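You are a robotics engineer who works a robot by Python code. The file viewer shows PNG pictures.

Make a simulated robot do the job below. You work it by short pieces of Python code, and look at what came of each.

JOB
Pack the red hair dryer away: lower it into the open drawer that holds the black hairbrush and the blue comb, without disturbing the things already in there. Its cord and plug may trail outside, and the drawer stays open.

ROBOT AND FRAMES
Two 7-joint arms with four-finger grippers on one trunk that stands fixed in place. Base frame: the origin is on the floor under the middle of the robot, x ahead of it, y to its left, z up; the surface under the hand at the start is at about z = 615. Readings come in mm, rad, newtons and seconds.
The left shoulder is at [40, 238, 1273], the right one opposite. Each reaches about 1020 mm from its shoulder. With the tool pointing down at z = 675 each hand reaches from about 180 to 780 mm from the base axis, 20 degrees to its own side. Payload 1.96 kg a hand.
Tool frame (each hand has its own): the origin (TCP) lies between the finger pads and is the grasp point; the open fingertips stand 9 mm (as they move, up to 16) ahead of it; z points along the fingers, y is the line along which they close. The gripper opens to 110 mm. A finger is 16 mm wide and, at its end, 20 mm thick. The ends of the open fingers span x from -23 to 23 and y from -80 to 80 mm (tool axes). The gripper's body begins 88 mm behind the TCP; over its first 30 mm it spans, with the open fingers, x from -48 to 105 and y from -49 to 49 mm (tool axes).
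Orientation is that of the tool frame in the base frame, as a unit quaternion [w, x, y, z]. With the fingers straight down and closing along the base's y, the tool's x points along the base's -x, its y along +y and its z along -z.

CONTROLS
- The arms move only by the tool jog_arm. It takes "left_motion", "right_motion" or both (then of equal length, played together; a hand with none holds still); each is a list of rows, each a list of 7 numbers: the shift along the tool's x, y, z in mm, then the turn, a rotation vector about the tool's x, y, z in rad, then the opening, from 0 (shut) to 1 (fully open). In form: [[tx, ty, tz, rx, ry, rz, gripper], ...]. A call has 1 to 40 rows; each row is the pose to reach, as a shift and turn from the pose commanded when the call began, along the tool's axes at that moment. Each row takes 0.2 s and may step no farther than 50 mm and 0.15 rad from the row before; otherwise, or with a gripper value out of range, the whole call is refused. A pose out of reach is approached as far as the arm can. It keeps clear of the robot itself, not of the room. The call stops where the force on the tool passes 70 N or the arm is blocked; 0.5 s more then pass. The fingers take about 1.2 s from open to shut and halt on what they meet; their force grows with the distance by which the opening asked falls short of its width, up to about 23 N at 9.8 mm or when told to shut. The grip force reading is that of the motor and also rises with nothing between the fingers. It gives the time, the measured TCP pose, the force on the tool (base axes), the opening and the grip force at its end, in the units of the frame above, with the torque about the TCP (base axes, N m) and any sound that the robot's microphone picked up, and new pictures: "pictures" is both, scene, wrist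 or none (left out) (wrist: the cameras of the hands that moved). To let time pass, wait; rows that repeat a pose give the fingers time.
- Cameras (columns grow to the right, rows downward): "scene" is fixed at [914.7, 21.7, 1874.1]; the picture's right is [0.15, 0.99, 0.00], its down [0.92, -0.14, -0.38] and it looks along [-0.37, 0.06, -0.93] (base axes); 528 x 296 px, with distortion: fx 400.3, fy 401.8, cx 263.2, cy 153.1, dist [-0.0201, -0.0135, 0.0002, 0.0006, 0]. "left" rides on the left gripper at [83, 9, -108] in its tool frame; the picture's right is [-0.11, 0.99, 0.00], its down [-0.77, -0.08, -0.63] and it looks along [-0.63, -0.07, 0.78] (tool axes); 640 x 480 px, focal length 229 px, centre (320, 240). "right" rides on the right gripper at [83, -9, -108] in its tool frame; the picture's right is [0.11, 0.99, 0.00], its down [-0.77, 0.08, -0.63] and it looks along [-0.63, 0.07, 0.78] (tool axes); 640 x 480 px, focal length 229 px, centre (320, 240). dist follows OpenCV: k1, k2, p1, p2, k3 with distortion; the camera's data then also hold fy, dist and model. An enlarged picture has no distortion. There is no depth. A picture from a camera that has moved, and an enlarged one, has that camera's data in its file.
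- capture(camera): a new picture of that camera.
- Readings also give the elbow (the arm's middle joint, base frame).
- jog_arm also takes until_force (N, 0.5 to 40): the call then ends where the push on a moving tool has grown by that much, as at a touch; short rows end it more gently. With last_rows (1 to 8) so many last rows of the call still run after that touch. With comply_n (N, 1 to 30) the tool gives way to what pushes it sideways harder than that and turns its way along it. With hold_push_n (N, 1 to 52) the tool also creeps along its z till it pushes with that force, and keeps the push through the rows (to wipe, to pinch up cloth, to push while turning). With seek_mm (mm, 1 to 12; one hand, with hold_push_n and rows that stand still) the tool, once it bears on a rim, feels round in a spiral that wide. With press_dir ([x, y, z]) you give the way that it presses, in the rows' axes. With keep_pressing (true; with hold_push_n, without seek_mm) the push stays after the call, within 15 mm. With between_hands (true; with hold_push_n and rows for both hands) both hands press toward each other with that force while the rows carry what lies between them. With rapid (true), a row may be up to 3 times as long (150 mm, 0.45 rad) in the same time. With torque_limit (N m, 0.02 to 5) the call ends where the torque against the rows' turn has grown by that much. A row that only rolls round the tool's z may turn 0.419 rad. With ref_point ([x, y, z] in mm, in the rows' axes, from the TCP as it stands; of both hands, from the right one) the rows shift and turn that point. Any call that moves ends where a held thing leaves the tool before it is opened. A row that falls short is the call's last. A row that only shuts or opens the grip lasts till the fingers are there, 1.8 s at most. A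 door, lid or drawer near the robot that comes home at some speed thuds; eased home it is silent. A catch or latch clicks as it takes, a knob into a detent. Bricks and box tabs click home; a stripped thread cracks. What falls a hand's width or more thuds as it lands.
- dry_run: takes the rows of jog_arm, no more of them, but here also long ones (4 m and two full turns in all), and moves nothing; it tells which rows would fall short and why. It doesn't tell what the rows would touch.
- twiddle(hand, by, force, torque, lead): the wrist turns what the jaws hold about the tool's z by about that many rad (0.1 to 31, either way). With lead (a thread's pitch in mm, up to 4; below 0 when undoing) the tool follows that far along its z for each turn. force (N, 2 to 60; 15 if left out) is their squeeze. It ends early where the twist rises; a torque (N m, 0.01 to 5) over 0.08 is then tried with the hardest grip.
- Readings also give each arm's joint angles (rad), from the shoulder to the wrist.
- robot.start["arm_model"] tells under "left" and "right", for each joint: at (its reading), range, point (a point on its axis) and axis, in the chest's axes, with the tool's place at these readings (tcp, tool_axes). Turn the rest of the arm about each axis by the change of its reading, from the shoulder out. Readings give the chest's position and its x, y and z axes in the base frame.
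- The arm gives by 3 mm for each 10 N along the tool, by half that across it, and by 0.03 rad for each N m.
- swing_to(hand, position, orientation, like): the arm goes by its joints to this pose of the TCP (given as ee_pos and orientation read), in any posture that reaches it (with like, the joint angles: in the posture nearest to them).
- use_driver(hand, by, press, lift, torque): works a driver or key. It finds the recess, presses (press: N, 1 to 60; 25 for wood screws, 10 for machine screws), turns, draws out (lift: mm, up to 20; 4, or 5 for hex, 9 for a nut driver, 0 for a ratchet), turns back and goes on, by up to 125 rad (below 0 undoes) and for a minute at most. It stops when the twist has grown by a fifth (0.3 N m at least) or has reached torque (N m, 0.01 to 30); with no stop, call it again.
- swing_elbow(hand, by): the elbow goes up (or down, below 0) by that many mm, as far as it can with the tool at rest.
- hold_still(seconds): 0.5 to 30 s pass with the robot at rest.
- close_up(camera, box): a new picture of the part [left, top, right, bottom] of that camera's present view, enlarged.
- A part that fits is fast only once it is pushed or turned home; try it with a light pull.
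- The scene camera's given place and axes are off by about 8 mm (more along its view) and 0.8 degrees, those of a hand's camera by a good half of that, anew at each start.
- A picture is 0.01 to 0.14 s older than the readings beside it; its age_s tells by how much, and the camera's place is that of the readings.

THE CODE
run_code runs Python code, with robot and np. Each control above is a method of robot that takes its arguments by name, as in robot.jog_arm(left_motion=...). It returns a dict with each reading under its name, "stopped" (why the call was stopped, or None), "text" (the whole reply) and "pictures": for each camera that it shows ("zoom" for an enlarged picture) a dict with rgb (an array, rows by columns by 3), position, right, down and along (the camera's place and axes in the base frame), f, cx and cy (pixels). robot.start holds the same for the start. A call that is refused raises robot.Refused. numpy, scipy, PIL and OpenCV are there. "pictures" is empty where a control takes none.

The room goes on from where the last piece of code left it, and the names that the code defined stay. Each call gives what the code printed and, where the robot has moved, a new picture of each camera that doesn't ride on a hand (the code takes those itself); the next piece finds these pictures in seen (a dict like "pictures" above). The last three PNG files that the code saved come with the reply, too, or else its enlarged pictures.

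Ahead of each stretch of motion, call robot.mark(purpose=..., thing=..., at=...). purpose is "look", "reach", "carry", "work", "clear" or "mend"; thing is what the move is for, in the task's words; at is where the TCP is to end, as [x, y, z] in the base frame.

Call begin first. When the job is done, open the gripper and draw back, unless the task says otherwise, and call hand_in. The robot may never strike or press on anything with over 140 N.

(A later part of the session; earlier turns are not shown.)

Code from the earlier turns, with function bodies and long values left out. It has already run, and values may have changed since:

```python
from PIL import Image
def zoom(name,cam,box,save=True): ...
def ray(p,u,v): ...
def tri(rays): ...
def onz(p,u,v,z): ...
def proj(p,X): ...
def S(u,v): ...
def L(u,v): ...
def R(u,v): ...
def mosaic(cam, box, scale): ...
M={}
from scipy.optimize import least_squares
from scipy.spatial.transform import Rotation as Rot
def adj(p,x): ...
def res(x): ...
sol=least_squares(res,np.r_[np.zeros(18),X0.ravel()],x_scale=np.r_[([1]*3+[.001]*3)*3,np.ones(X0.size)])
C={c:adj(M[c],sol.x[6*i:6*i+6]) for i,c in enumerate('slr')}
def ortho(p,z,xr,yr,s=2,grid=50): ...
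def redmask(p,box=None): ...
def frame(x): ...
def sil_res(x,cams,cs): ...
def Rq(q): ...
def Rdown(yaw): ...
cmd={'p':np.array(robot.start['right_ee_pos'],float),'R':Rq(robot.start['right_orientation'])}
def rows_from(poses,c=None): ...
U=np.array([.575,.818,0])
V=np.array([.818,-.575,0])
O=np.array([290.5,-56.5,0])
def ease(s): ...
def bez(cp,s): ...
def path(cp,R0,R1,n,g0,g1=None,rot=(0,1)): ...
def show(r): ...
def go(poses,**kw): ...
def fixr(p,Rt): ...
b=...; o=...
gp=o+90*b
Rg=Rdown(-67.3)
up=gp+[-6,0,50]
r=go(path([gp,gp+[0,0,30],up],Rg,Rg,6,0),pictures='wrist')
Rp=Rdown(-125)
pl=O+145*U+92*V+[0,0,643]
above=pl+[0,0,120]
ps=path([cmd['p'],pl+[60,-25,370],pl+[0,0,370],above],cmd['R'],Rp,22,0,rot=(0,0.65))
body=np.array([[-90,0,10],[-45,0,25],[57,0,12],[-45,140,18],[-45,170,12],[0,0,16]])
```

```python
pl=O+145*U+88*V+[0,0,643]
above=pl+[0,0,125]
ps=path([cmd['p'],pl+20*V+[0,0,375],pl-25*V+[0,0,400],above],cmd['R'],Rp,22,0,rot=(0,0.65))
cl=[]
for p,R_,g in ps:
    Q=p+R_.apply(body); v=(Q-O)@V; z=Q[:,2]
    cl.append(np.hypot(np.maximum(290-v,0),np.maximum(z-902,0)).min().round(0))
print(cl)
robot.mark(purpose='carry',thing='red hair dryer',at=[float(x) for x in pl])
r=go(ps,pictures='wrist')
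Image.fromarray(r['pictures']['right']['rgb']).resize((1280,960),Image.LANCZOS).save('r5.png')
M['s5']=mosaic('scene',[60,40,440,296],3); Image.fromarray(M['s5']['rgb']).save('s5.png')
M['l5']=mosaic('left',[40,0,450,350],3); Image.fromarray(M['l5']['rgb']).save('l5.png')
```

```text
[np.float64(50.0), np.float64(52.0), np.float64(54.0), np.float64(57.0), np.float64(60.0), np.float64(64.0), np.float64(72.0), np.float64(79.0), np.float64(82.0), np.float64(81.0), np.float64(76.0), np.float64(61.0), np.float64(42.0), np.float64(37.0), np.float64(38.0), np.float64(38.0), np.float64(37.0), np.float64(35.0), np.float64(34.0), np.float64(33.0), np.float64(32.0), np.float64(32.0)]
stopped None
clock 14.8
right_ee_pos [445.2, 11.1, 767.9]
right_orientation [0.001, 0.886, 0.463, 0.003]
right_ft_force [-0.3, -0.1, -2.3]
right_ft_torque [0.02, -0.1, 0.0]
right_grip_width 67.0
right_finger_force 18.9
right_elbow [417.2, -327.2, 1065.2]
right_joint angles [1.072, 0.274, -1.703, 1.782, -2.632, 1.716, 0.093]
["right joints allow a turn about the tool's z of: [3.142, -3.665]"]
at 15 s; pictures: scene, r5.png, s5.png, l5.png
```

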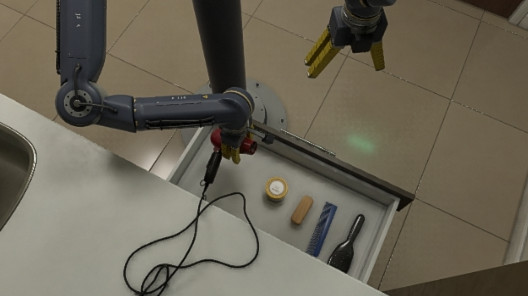

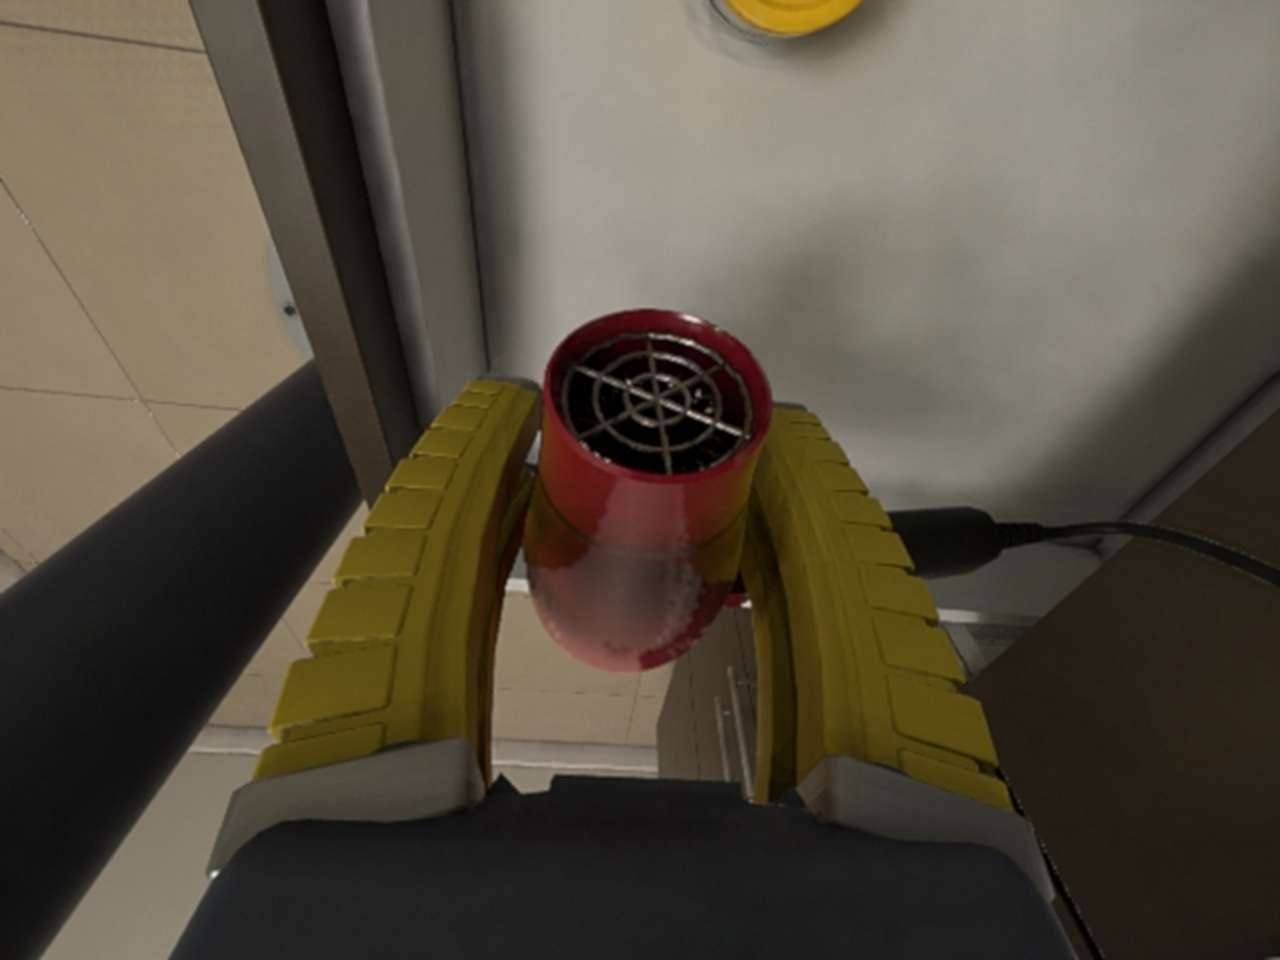

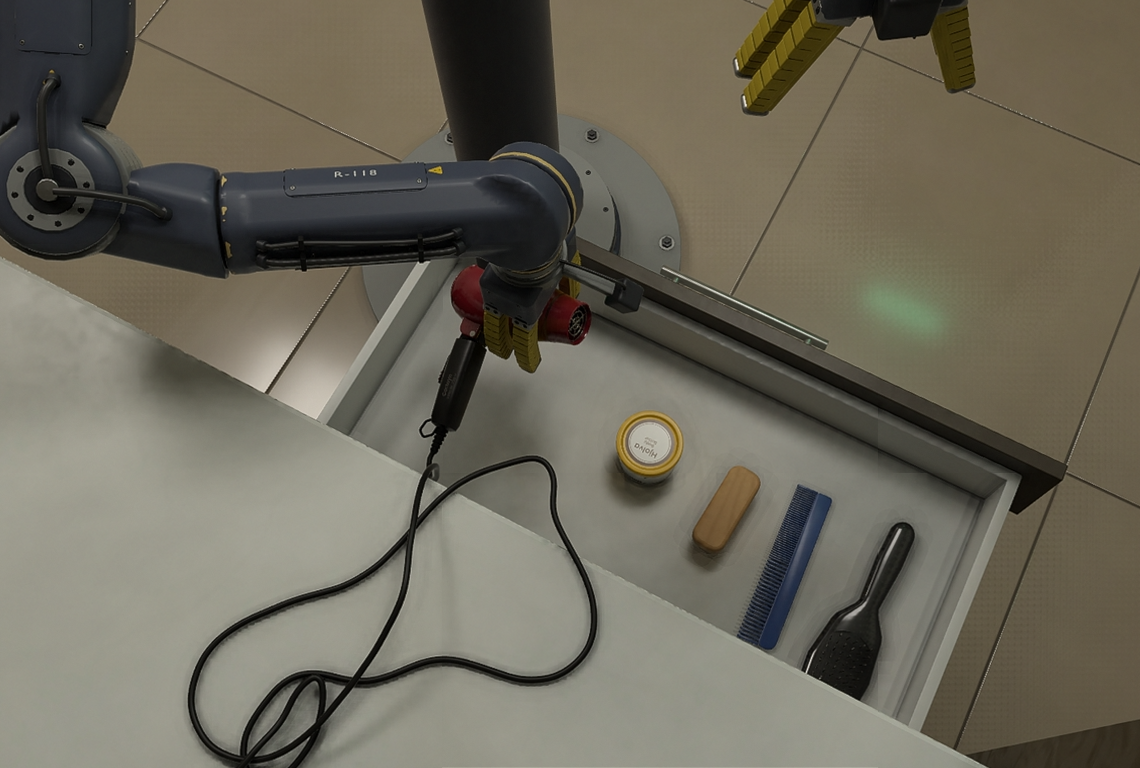

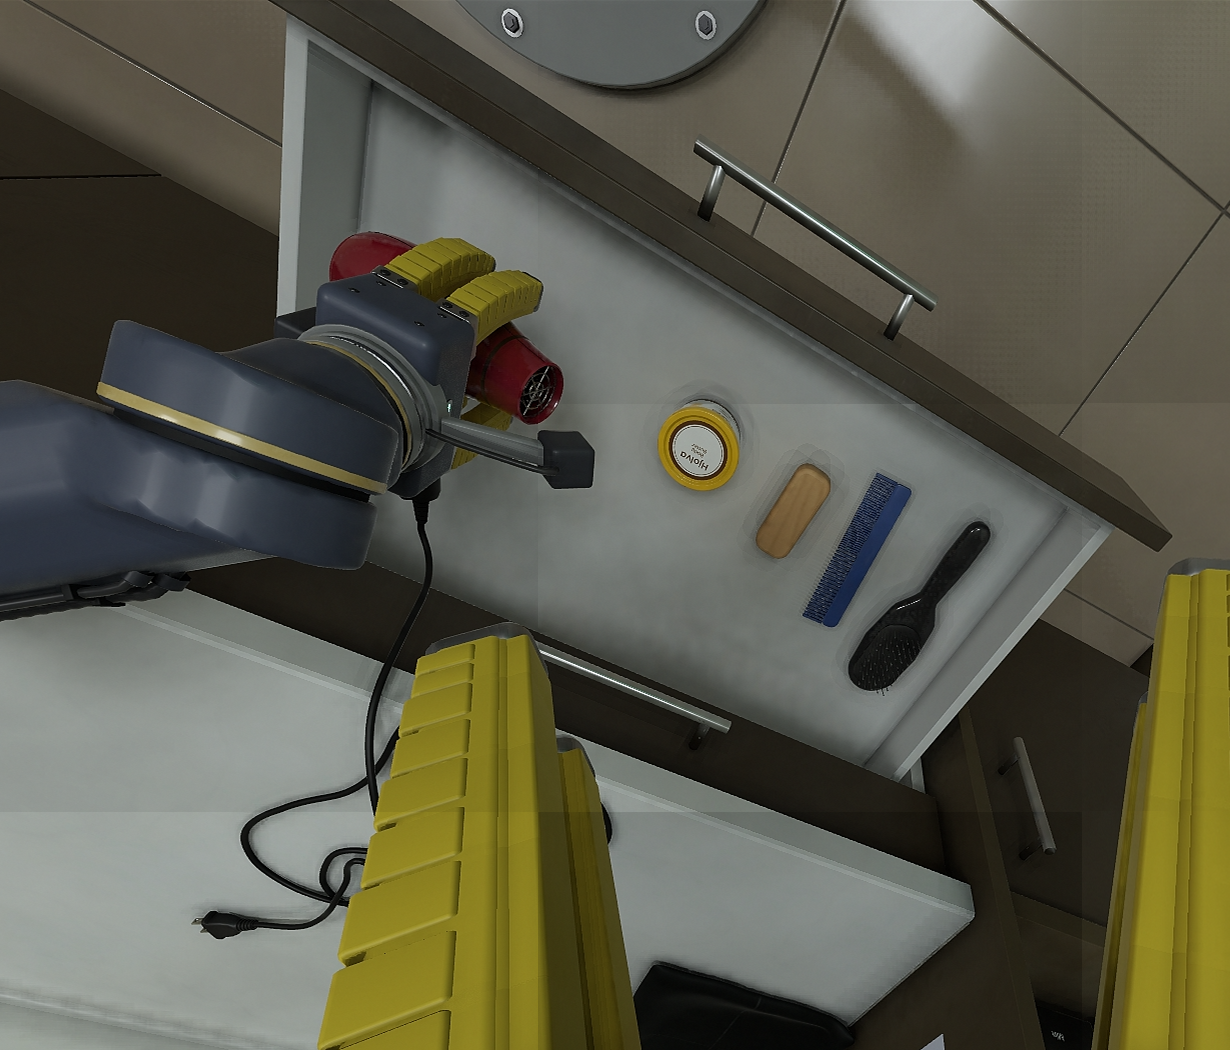

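```python
Rt=Rq(r['right_orientation']); Pt=np.array(r['right_ee_pos'])
M['r5']=mosaic('right',[220,120,560,380],4); Image.fromarray(M['r5']['rgb']).save('m_r5.png')
C['r5']=fixr(M['r5'],Rt)
M['s5z']=mosaic('scene',[170,100,290,220],6); Image.fromarray(M['s5z']['rgb']).save('s5z.png')
C['s5z']=adj(M['s5z'],sol.x[:6]); C['l5']=adj(M['l5'],sol.x[6:12])
```

```text
at 15 s; pictures: m_r5.png, s5z.png
```

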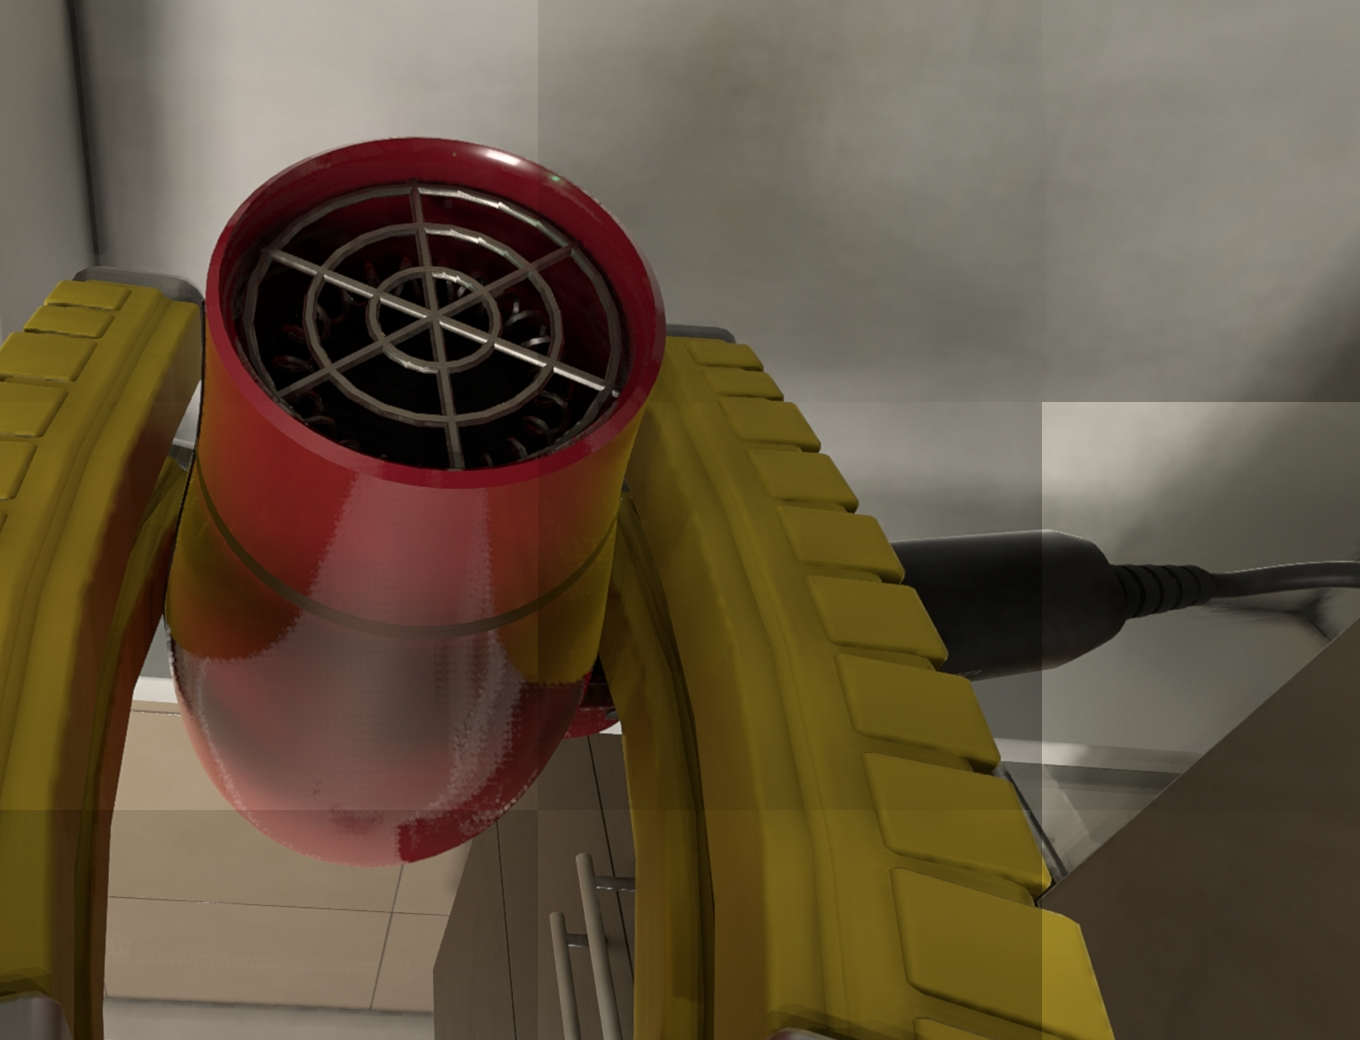

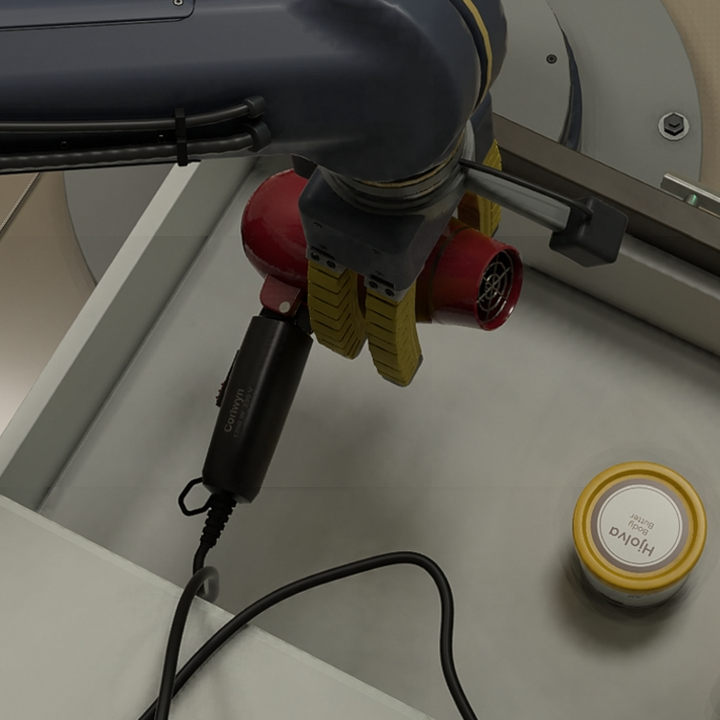

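```python
def T(X): return Rt.inv().apply(X-Pt).round(1)
gc,e=tri([ray(C['r5'],433,318),ray(C['s5z'],494,285),ray(C['l5'],538,392)]); print('grille',T(gc),e)
pin,e=tri([ray(C['r5'],612,712),ray(C['s5z'],284,307)]); print('pin',T(pin),e)
sr,e=tri([ray(C['r5'],1210,584),ray(C['s5z'],208,545),ray(C['l5'],422,524)]); print('relief end',T(sr),e)
he,e=tri([ray(C['r5'],1120,592),ray(C['s5z'],224,496),ray(C['l5'],420,501)]); print('handle end',T(he),e)
# nozzle rim circle fit in the wrist picture
rim=np.array([(415,137),(330,150),(260,187),(215,245),(207,290),(220,355),(290,437),(370,477),(455,488),(550,472),(630,422),(666,345),(650,268),(580,190),(500,150)],float)
def rres(x):
    c=x[:3]; n=np.array([np.cos(x[3])*np.cos(x[4]),np.sin(x[3])*np.cos(x[4]),np.sin(x[4])]); out=[]
    for uv in rim:
        o_,d=ray(C['r5'],*uv); X=o_+d*((c-o_)@n)/(d@n); out.append(np.linalg.norm(X-c)-20.3)
    return out
f2=least_squares(rres,np.r_[gc,np.radians(55),0.3]); print(T(f2.x[:3]),np.degrees(f2.x[3:]),np.abs(f2.fun).max())
# drawer floor / walls seen from the wrist
for uv in [(75,0),(98,265)]: q=onz(C['r5'],*uv,616); print('front foot',(q-O)@U,(q-O)@V)
```

```text
grille [ 51.   -0.7 -39.2] [1.6, 0.5, 1.6]
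pin [-42.4  44.8  -7.9] [0.5, 0.5]
relief end [-20.8 162.6  15.7] [2.4, 0.1, 2.4]
handle end [-22.5 139.9  10.1] [1.3, 2.2, 2.1]
[ 49.1   0.4 -33.9] [55.805 19.8  ] 0.14581332657715862
front foot 169.37502287842813 4.070008798932076
front foot 95.4250938372184 2.9173256622234995
at 15 s; pictures: none, as the robot has not moved
```

```python
am=robot.start['arm_model']['right']; chest=np.array(robot.start['chest position'])
def fk(q):
    Rm=np.eye(3); t=np.zeros(3); pts=[];axs=[]
    for i in range(7):
        a=np.array(am['axis'][i]); a/=np.linalg.norm(a); p=np.array(am['point'][i])
        pts.append(Rm@p+t+chest); axs.append(Rm@a)
        Ri=Rot.from_rotvec(a*(q[i]-am['at'][i])).as_matrix()
        t=t+Rm@(p-Ri@p); Rm=Rm@Ri
    return Rm@np.array(am['tcp'])+t+chest,Rot.from_matrix(Rm@np.array(am['tool_axes']).T),np.array(pts),np.array(axs)
q=np.array(r['right_joint angles']); print(fk(q)[0],fk(q)[2][3])
def ik(q,p,R_):
    q=q.copy()
    for _ in range(200):
        P_,Rc,pts,axs=fk(q)
        e=np.r_[(p-P_)/1000,(R_*Rc.inv()).as_rotvec()]
        J=np.vstack([np.cross(axs,P_-pts).T/1000,axs.T])
        q+=0.1*np.linalg.pinv(J)@e
    return q
for tilt in(0,8):
    Rl=Rp*Rot.from_euler('y',-tilt,degrees=True)
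    print('tool x',Rl.apply([1,0,0]))
    pl=O+145*U+92*V+[0,0,640]
    q2=ik(q,pl,Rl); pts=fk(q2)[2]
    print(tilt,q2,'axis4',fk(q2)[3][3])
    for X in pts[2:]: print(X.round(0),'v',round((X-O)@V),'edge dist',round(np.hypot(max(298-(X-O)@V,0),max(X[2]-902,0))))
    print(robot.dry_run(right_motion=rows_from([(pl,Rl,0)]))['text'])
```

```text
[446.008  11.373 767.937] [ 419.218 -326.397 1061.189]
tool x [0.574 0.819 0.   ]
0 [ 0.888  0.223 -1.721  1.486 -2.676  1.497  0.029] axis4 [0.65  0.146 0.746]
[ 140. -268. 1191.] v -2 edge dist 417
[ 377. -304.  992.] v 213 edge dist 124
[ 417. -211.  939.] v 192 edge dist 112
[449.   9. 868.] v 92 edge dist 206
[449.   9. 813.] v 92 edge dist 206
every row is in reach
tool x [ 0.568  0.811 -0.139]
8 [ 0.928  0.149 -1.762  1.381 -2.596  1.603 -0.046] axis4 [0.611 0.188 0.769]
[ 145. -258. 1194.] v -4 edge dist 420
[ 390. -272. 1003.] v 205 edge dist 137
[ 432. -181.  947.] v 187 edge dist 119
[467.  35. 866.] v 92 edge dist 206
[463.  29. 811.] v 92 edge dist 206
every row is in reach
at 15 s; pictures: scene
```

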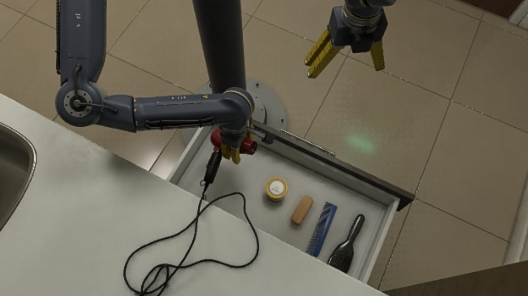

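```python
Rl=Rp*Rot.from_euler('y',-8,degrees=True)
pl=O+145*U+92*V+[0,0,641]
robot.mark(purpose='carry',thing='red hair dryer',at=[float(x) for x in pl])
r=go(path([cmd['p'],pl+[0,0,24]],cmd['R'],Rl,9,0),pictures='wrist')
Image.fromarray(r['pictures']['right']['rgb']).resize((1280,960),Image.LANCZOS).save('r6.png')
M['s6']=mosaic('scene',[100,80,340,296],4); Image.fromarray(M['s6']['rgb']).save('s6.png')
M['l6']=mosaic('left',[100,0,340,280],4); Image.fromarray(M['l6']['rgb']).save('l6.png')
```

```text
stopped None
clock 17.1
right_ee_pos [452.0, 8.3, 663.9]
right_orientation [0.032, 0.885, 0.461, -0.06]
right_ft_force [0.3, 0.7, -3.9]
right_ft_torque [0.05, -0.06, -0.02]
right_grip_width 67.0
right_finger_force 17.7
right_elbow [404.2, -277.7, 1027.4]
right_joint angles [0.995, 0.161, -1.81, 1.452, -2.539, 1.593, 0.01]
["right joints allow a turn about the tool's z of: [3.142, -3.316]"]
at 17 s; pictures: scene, r6.png, s6.png, l6.png
```

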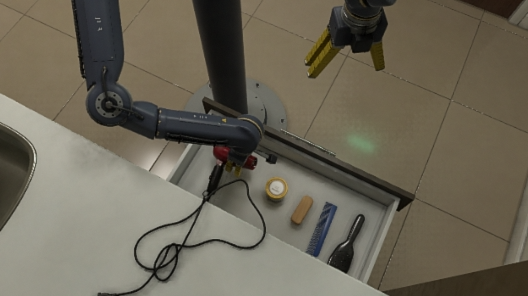

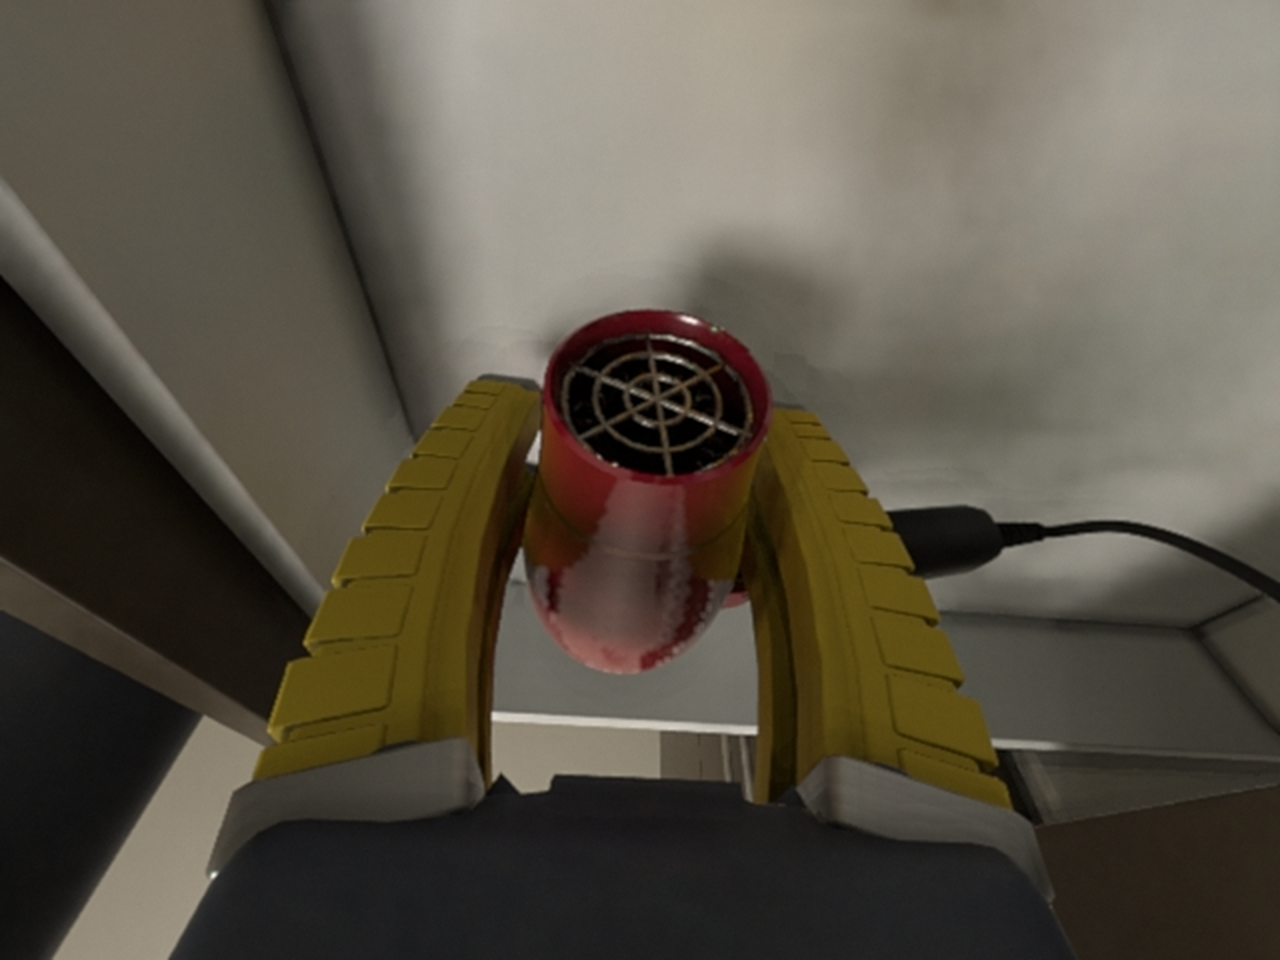

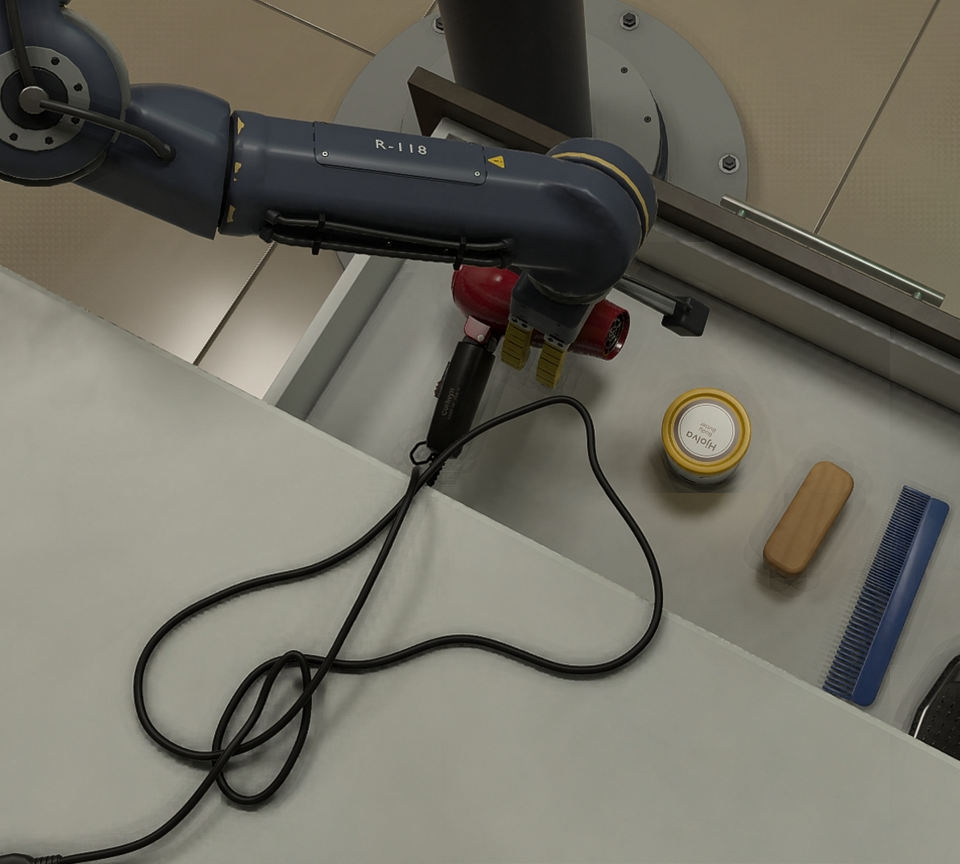

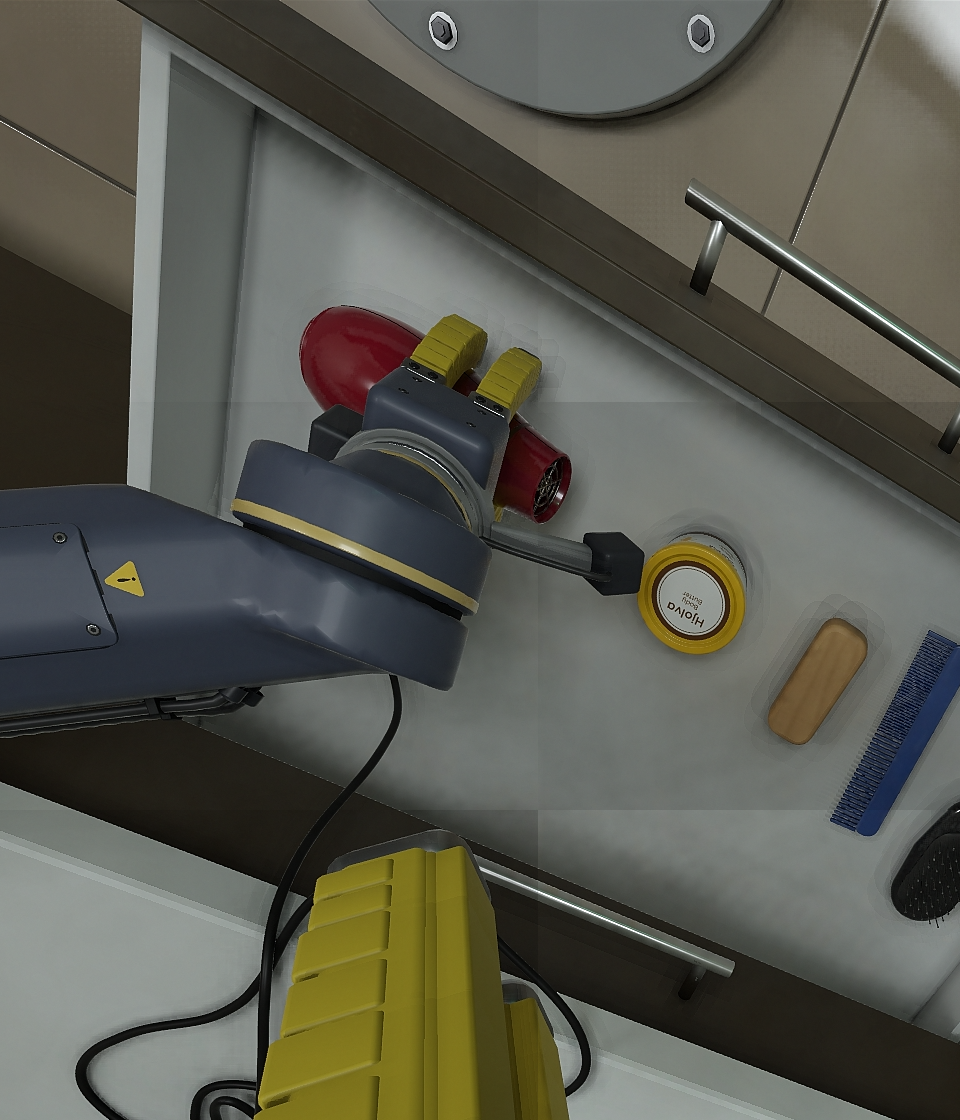

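```python
z0=cmd['p'][2]
zs=[z0-5,z0-10,z0-14.5,z0-18]+list(np.arange(z0-20.5,636,-2.0))
print(zs)
r=go([(np.r_[pl[:2],z],Rl,0) for z in zs],until_force=4,pictures='wrist')
Image.fromarray(r['pictures']['right']['rgb']).resize((1280,960),Image.LANCZOS).save('r7.png')
M['s7']=mosaic('scene',[170,100,300,230],6); Image.fromarray(M['s7']['rgb']).save('s7.png')
```

```text
[np.float64(660.0), np.float64(655.0), np.float64(650.5), np.float64(647.0), np.float64(644.5), np.float64(642.5), np.float64(640.5), np.float64(638.5), np.float64(636.5)]
stopped stopped in row 8 (right hand): the force on the tool changed by as much as was asked; the commanded pose now lies on the row's line, as far along as the tool got
clock 19.1
right_ee_pos [447.4, 9.1, 644.4]
right_orientation [0.032, 0.885, 0.461, -0.06]
right_ft_force [0.0, 0.1, -2.4]
right_ft_torque [0.02, -0.14, 0.01]
right_grip_width 66.5
right_finger_force 17.3
right_elbow [399.1, -271.6, 1015.4]
right_joint angles [0.963, 0.147, -1.815, 1.398, -2.545, 1.559, 0.003]
["right joints allow a turn about the tool's z of: [3.142, -3.316]", "stopped in row 8 (right hand): the force on the tool changed by as much as was asked; the commanded pose now lies on the row's line, as far along as the tool got"]
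at 19 s; pictures: scene, r7.png, s7.png
```

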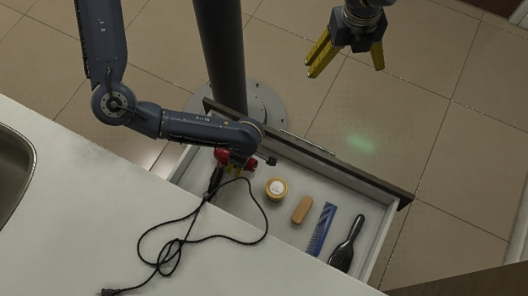

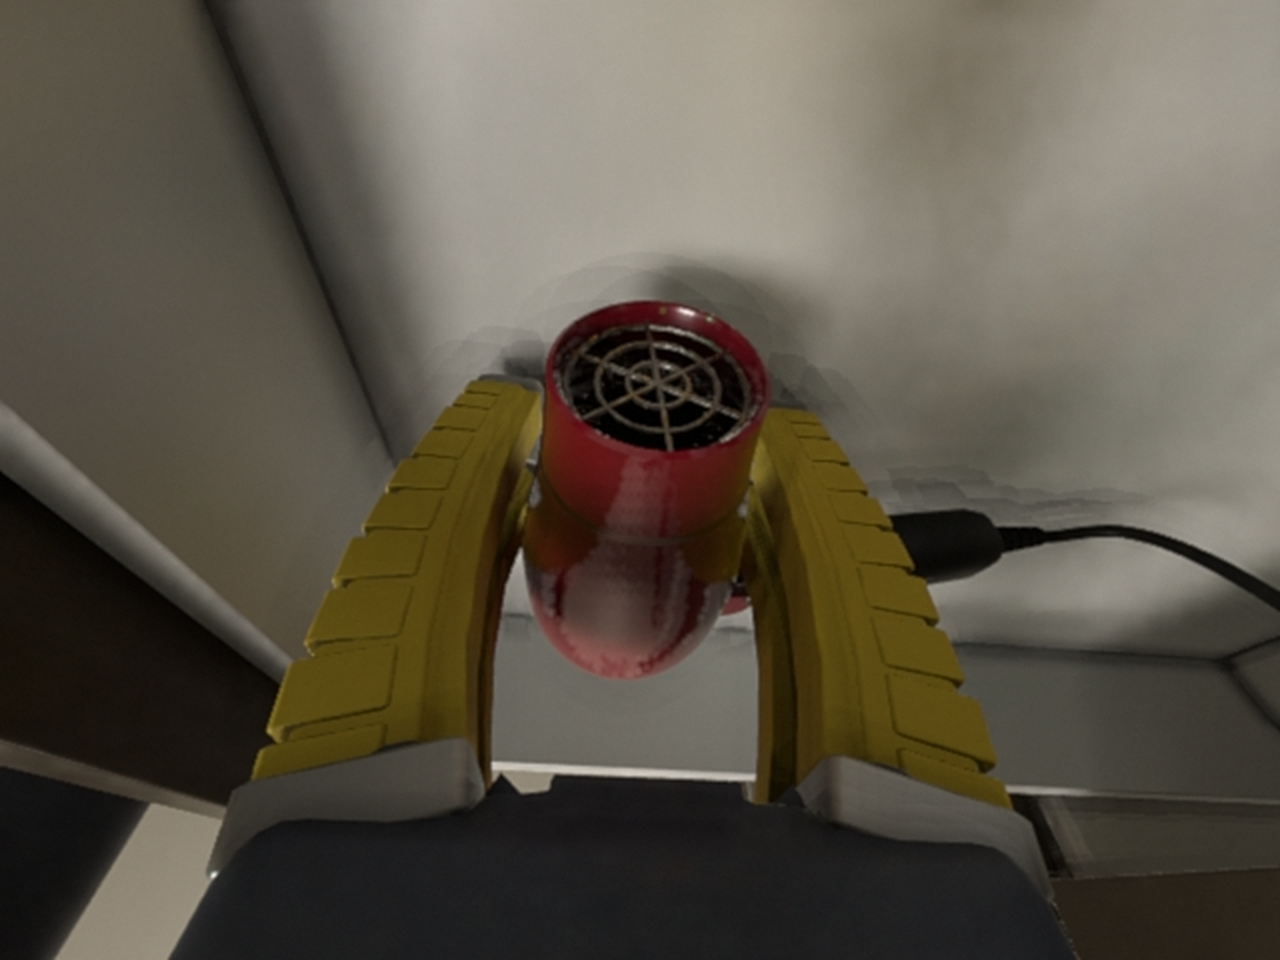

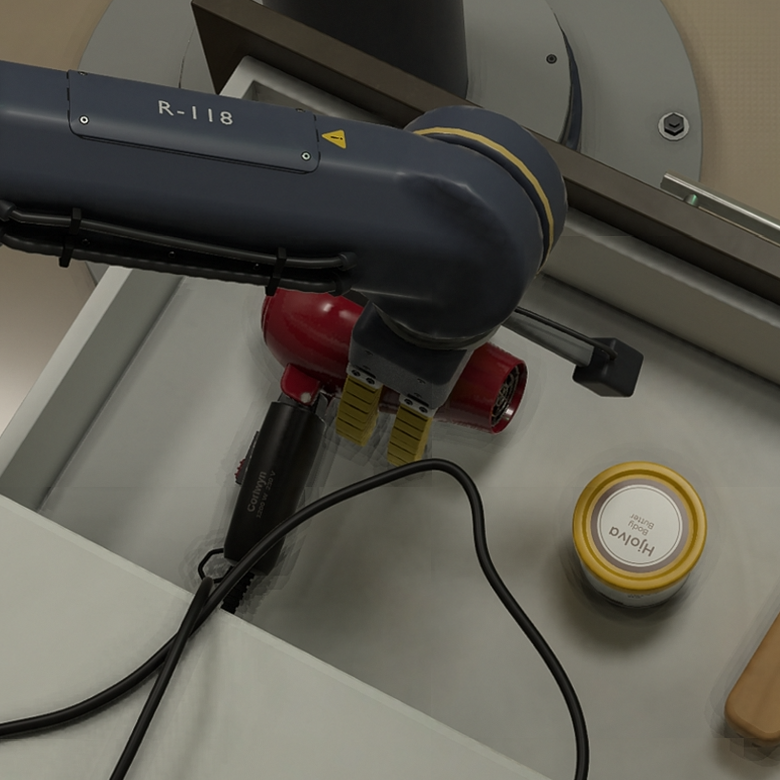

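```python
C['s7']=adj(M['s7'],sol.x[:6])
for z in(860,900): q=onz(C['s7'],440,463,z); print('loop',z,(q-O)@U,(q-O)@V)
p0=cmd['p'].copy(); Rl_=cmd['R']
end=O+150*U+35*V+[0,0,990]
robot.mark(purpose='clear',thing='red hair dryer',at=[float(x) for x in end])
r=go([(p0,Rl_,0.87)],pictures='wrist')
Image.fromarray(r['pictures']['right']['rgb']).resize((1280,960),Image.LANCZOS).save('r8.png')
ps=path([p0,p0+[0,0,170],end-[0,0,160],end],Rl_,Rp,14,0.87,rot=(0.2,1))
for p,_,_ in ps: print(p.round(0),round((p-O)@V))
```

```text
loop 860 225.24649428663554 192.4595887759402
loop 900 233.19081032421735 203.58804899026623
stopped None
clock 19.9
right_ee_pos [447.6, 9.3, 644.6]
right_orientation [0.035, 0.885, 0.461, -0.062]
right_ft_force [-0.6, -0.2, 0.0]
right_ft_torque [-0.02, 0.0, 0.01]
right_grip_width 95.9
right_finger_force 1.3
right_elbow [398.6, -268.5, 1014.5]
right_joint angles [0.965, 0.141, -1.82, 1.393, -2.545, 1.566, 0.002]
["right joints allow a turn about the tool's z of: [3.142, -3.316]"]
[447.   9. 650.] 91
[447.   9. 664.] 90
[446.  10. 686.] 89
[445.  12. 714.] 87
[441.  15. 746.] 82
[435.  20. 781.] 74
[427.  27. 817.] 64
[419.  34. 853.] 53
[413.  40. 888.] 45
[409.  43. 920.] 39
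[406.  45. 948.] 36
[406.  46. 971.] 35
[405.  46. 985.] 35
[405.  46. 990.] 35
at 20 s; pictures: scene, r8.png
```

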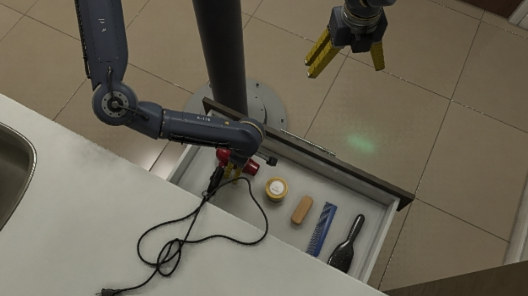

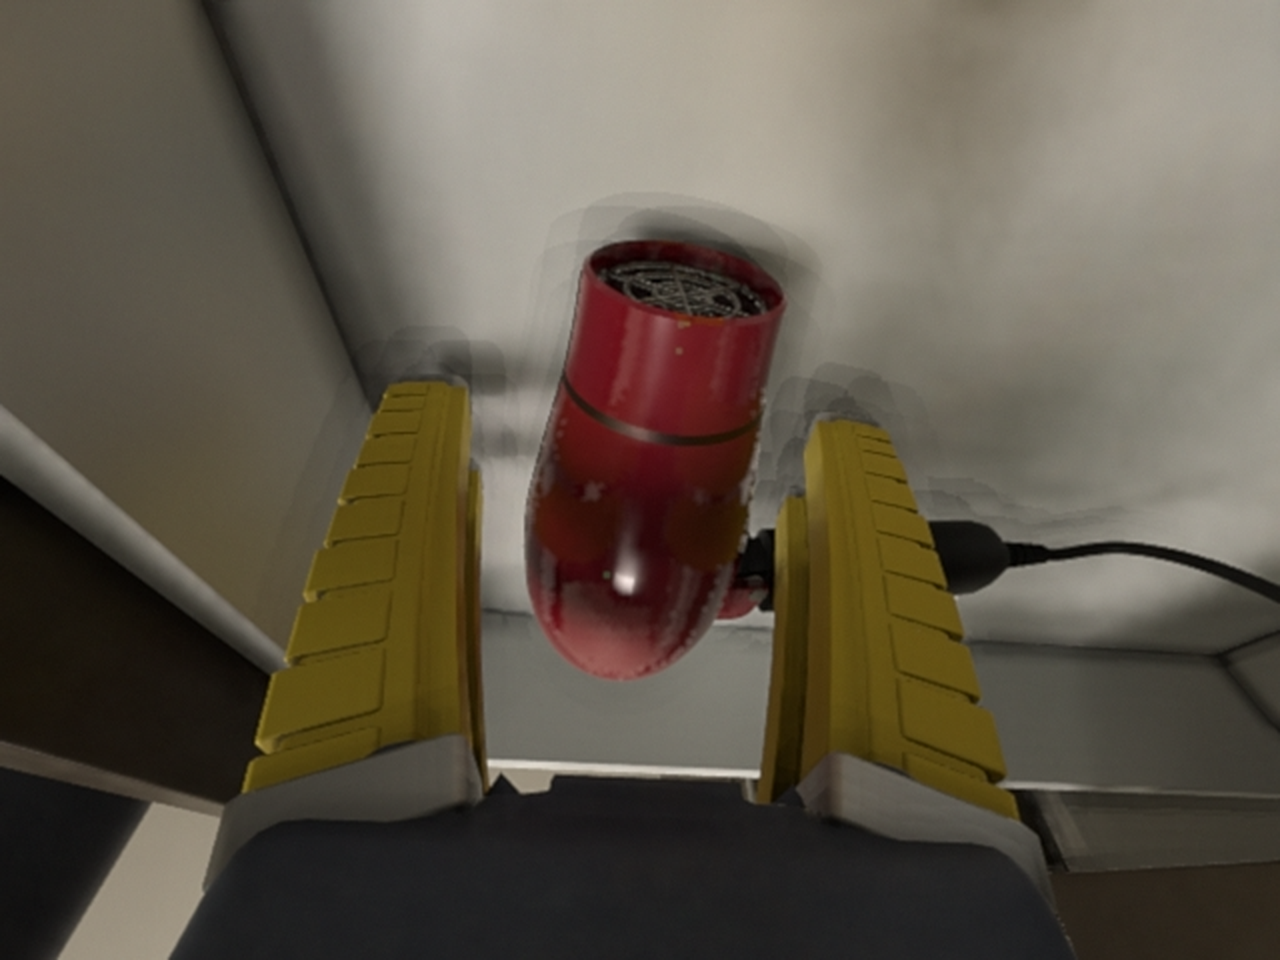

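```python
ps=[(p,R_,0.87 if p[2]<800 else 1.0) for p,R_,_ in ps]
r=go(ps,pictures='wrist')
Image.fromarray(r['pictures']['right']['rgb']).resize((1280,960),Image.LANCZOS).save('r9.png')
M['s9']=mosaic('scene',[60,0,440,296],4); Image.fromarray(M['s9']['rgb']).save('s9.png')
M['l9']=mosaic('left',[80,0,450,350],4); Image.fromarray(M['l9']['rgb']).save('l9.png')
```

```text
stopped None
clock 23.4
right_ee_pos [409.5, 46.5, 988.7]
right_orientation [0.001, 0.887, 0.462, -0.005]
right_ft_force [-0.4, 0.4, -0.3]
right_ft_torque [0.04, 0.02, -0.01]
right_grip_width 110.0
right_finger_force 0.0
right_elbow [476.2, -288.6, 1209.4]
right_joint angles [1.417, 0.194, -1.566, 2.054, -2.363, 1.988, 0.243]
["right joints allow a turn about the tool's z of: [3.142, -3.491]"]
at 23 s; pictures: scene, r9.png, s9.png, l9.png
```

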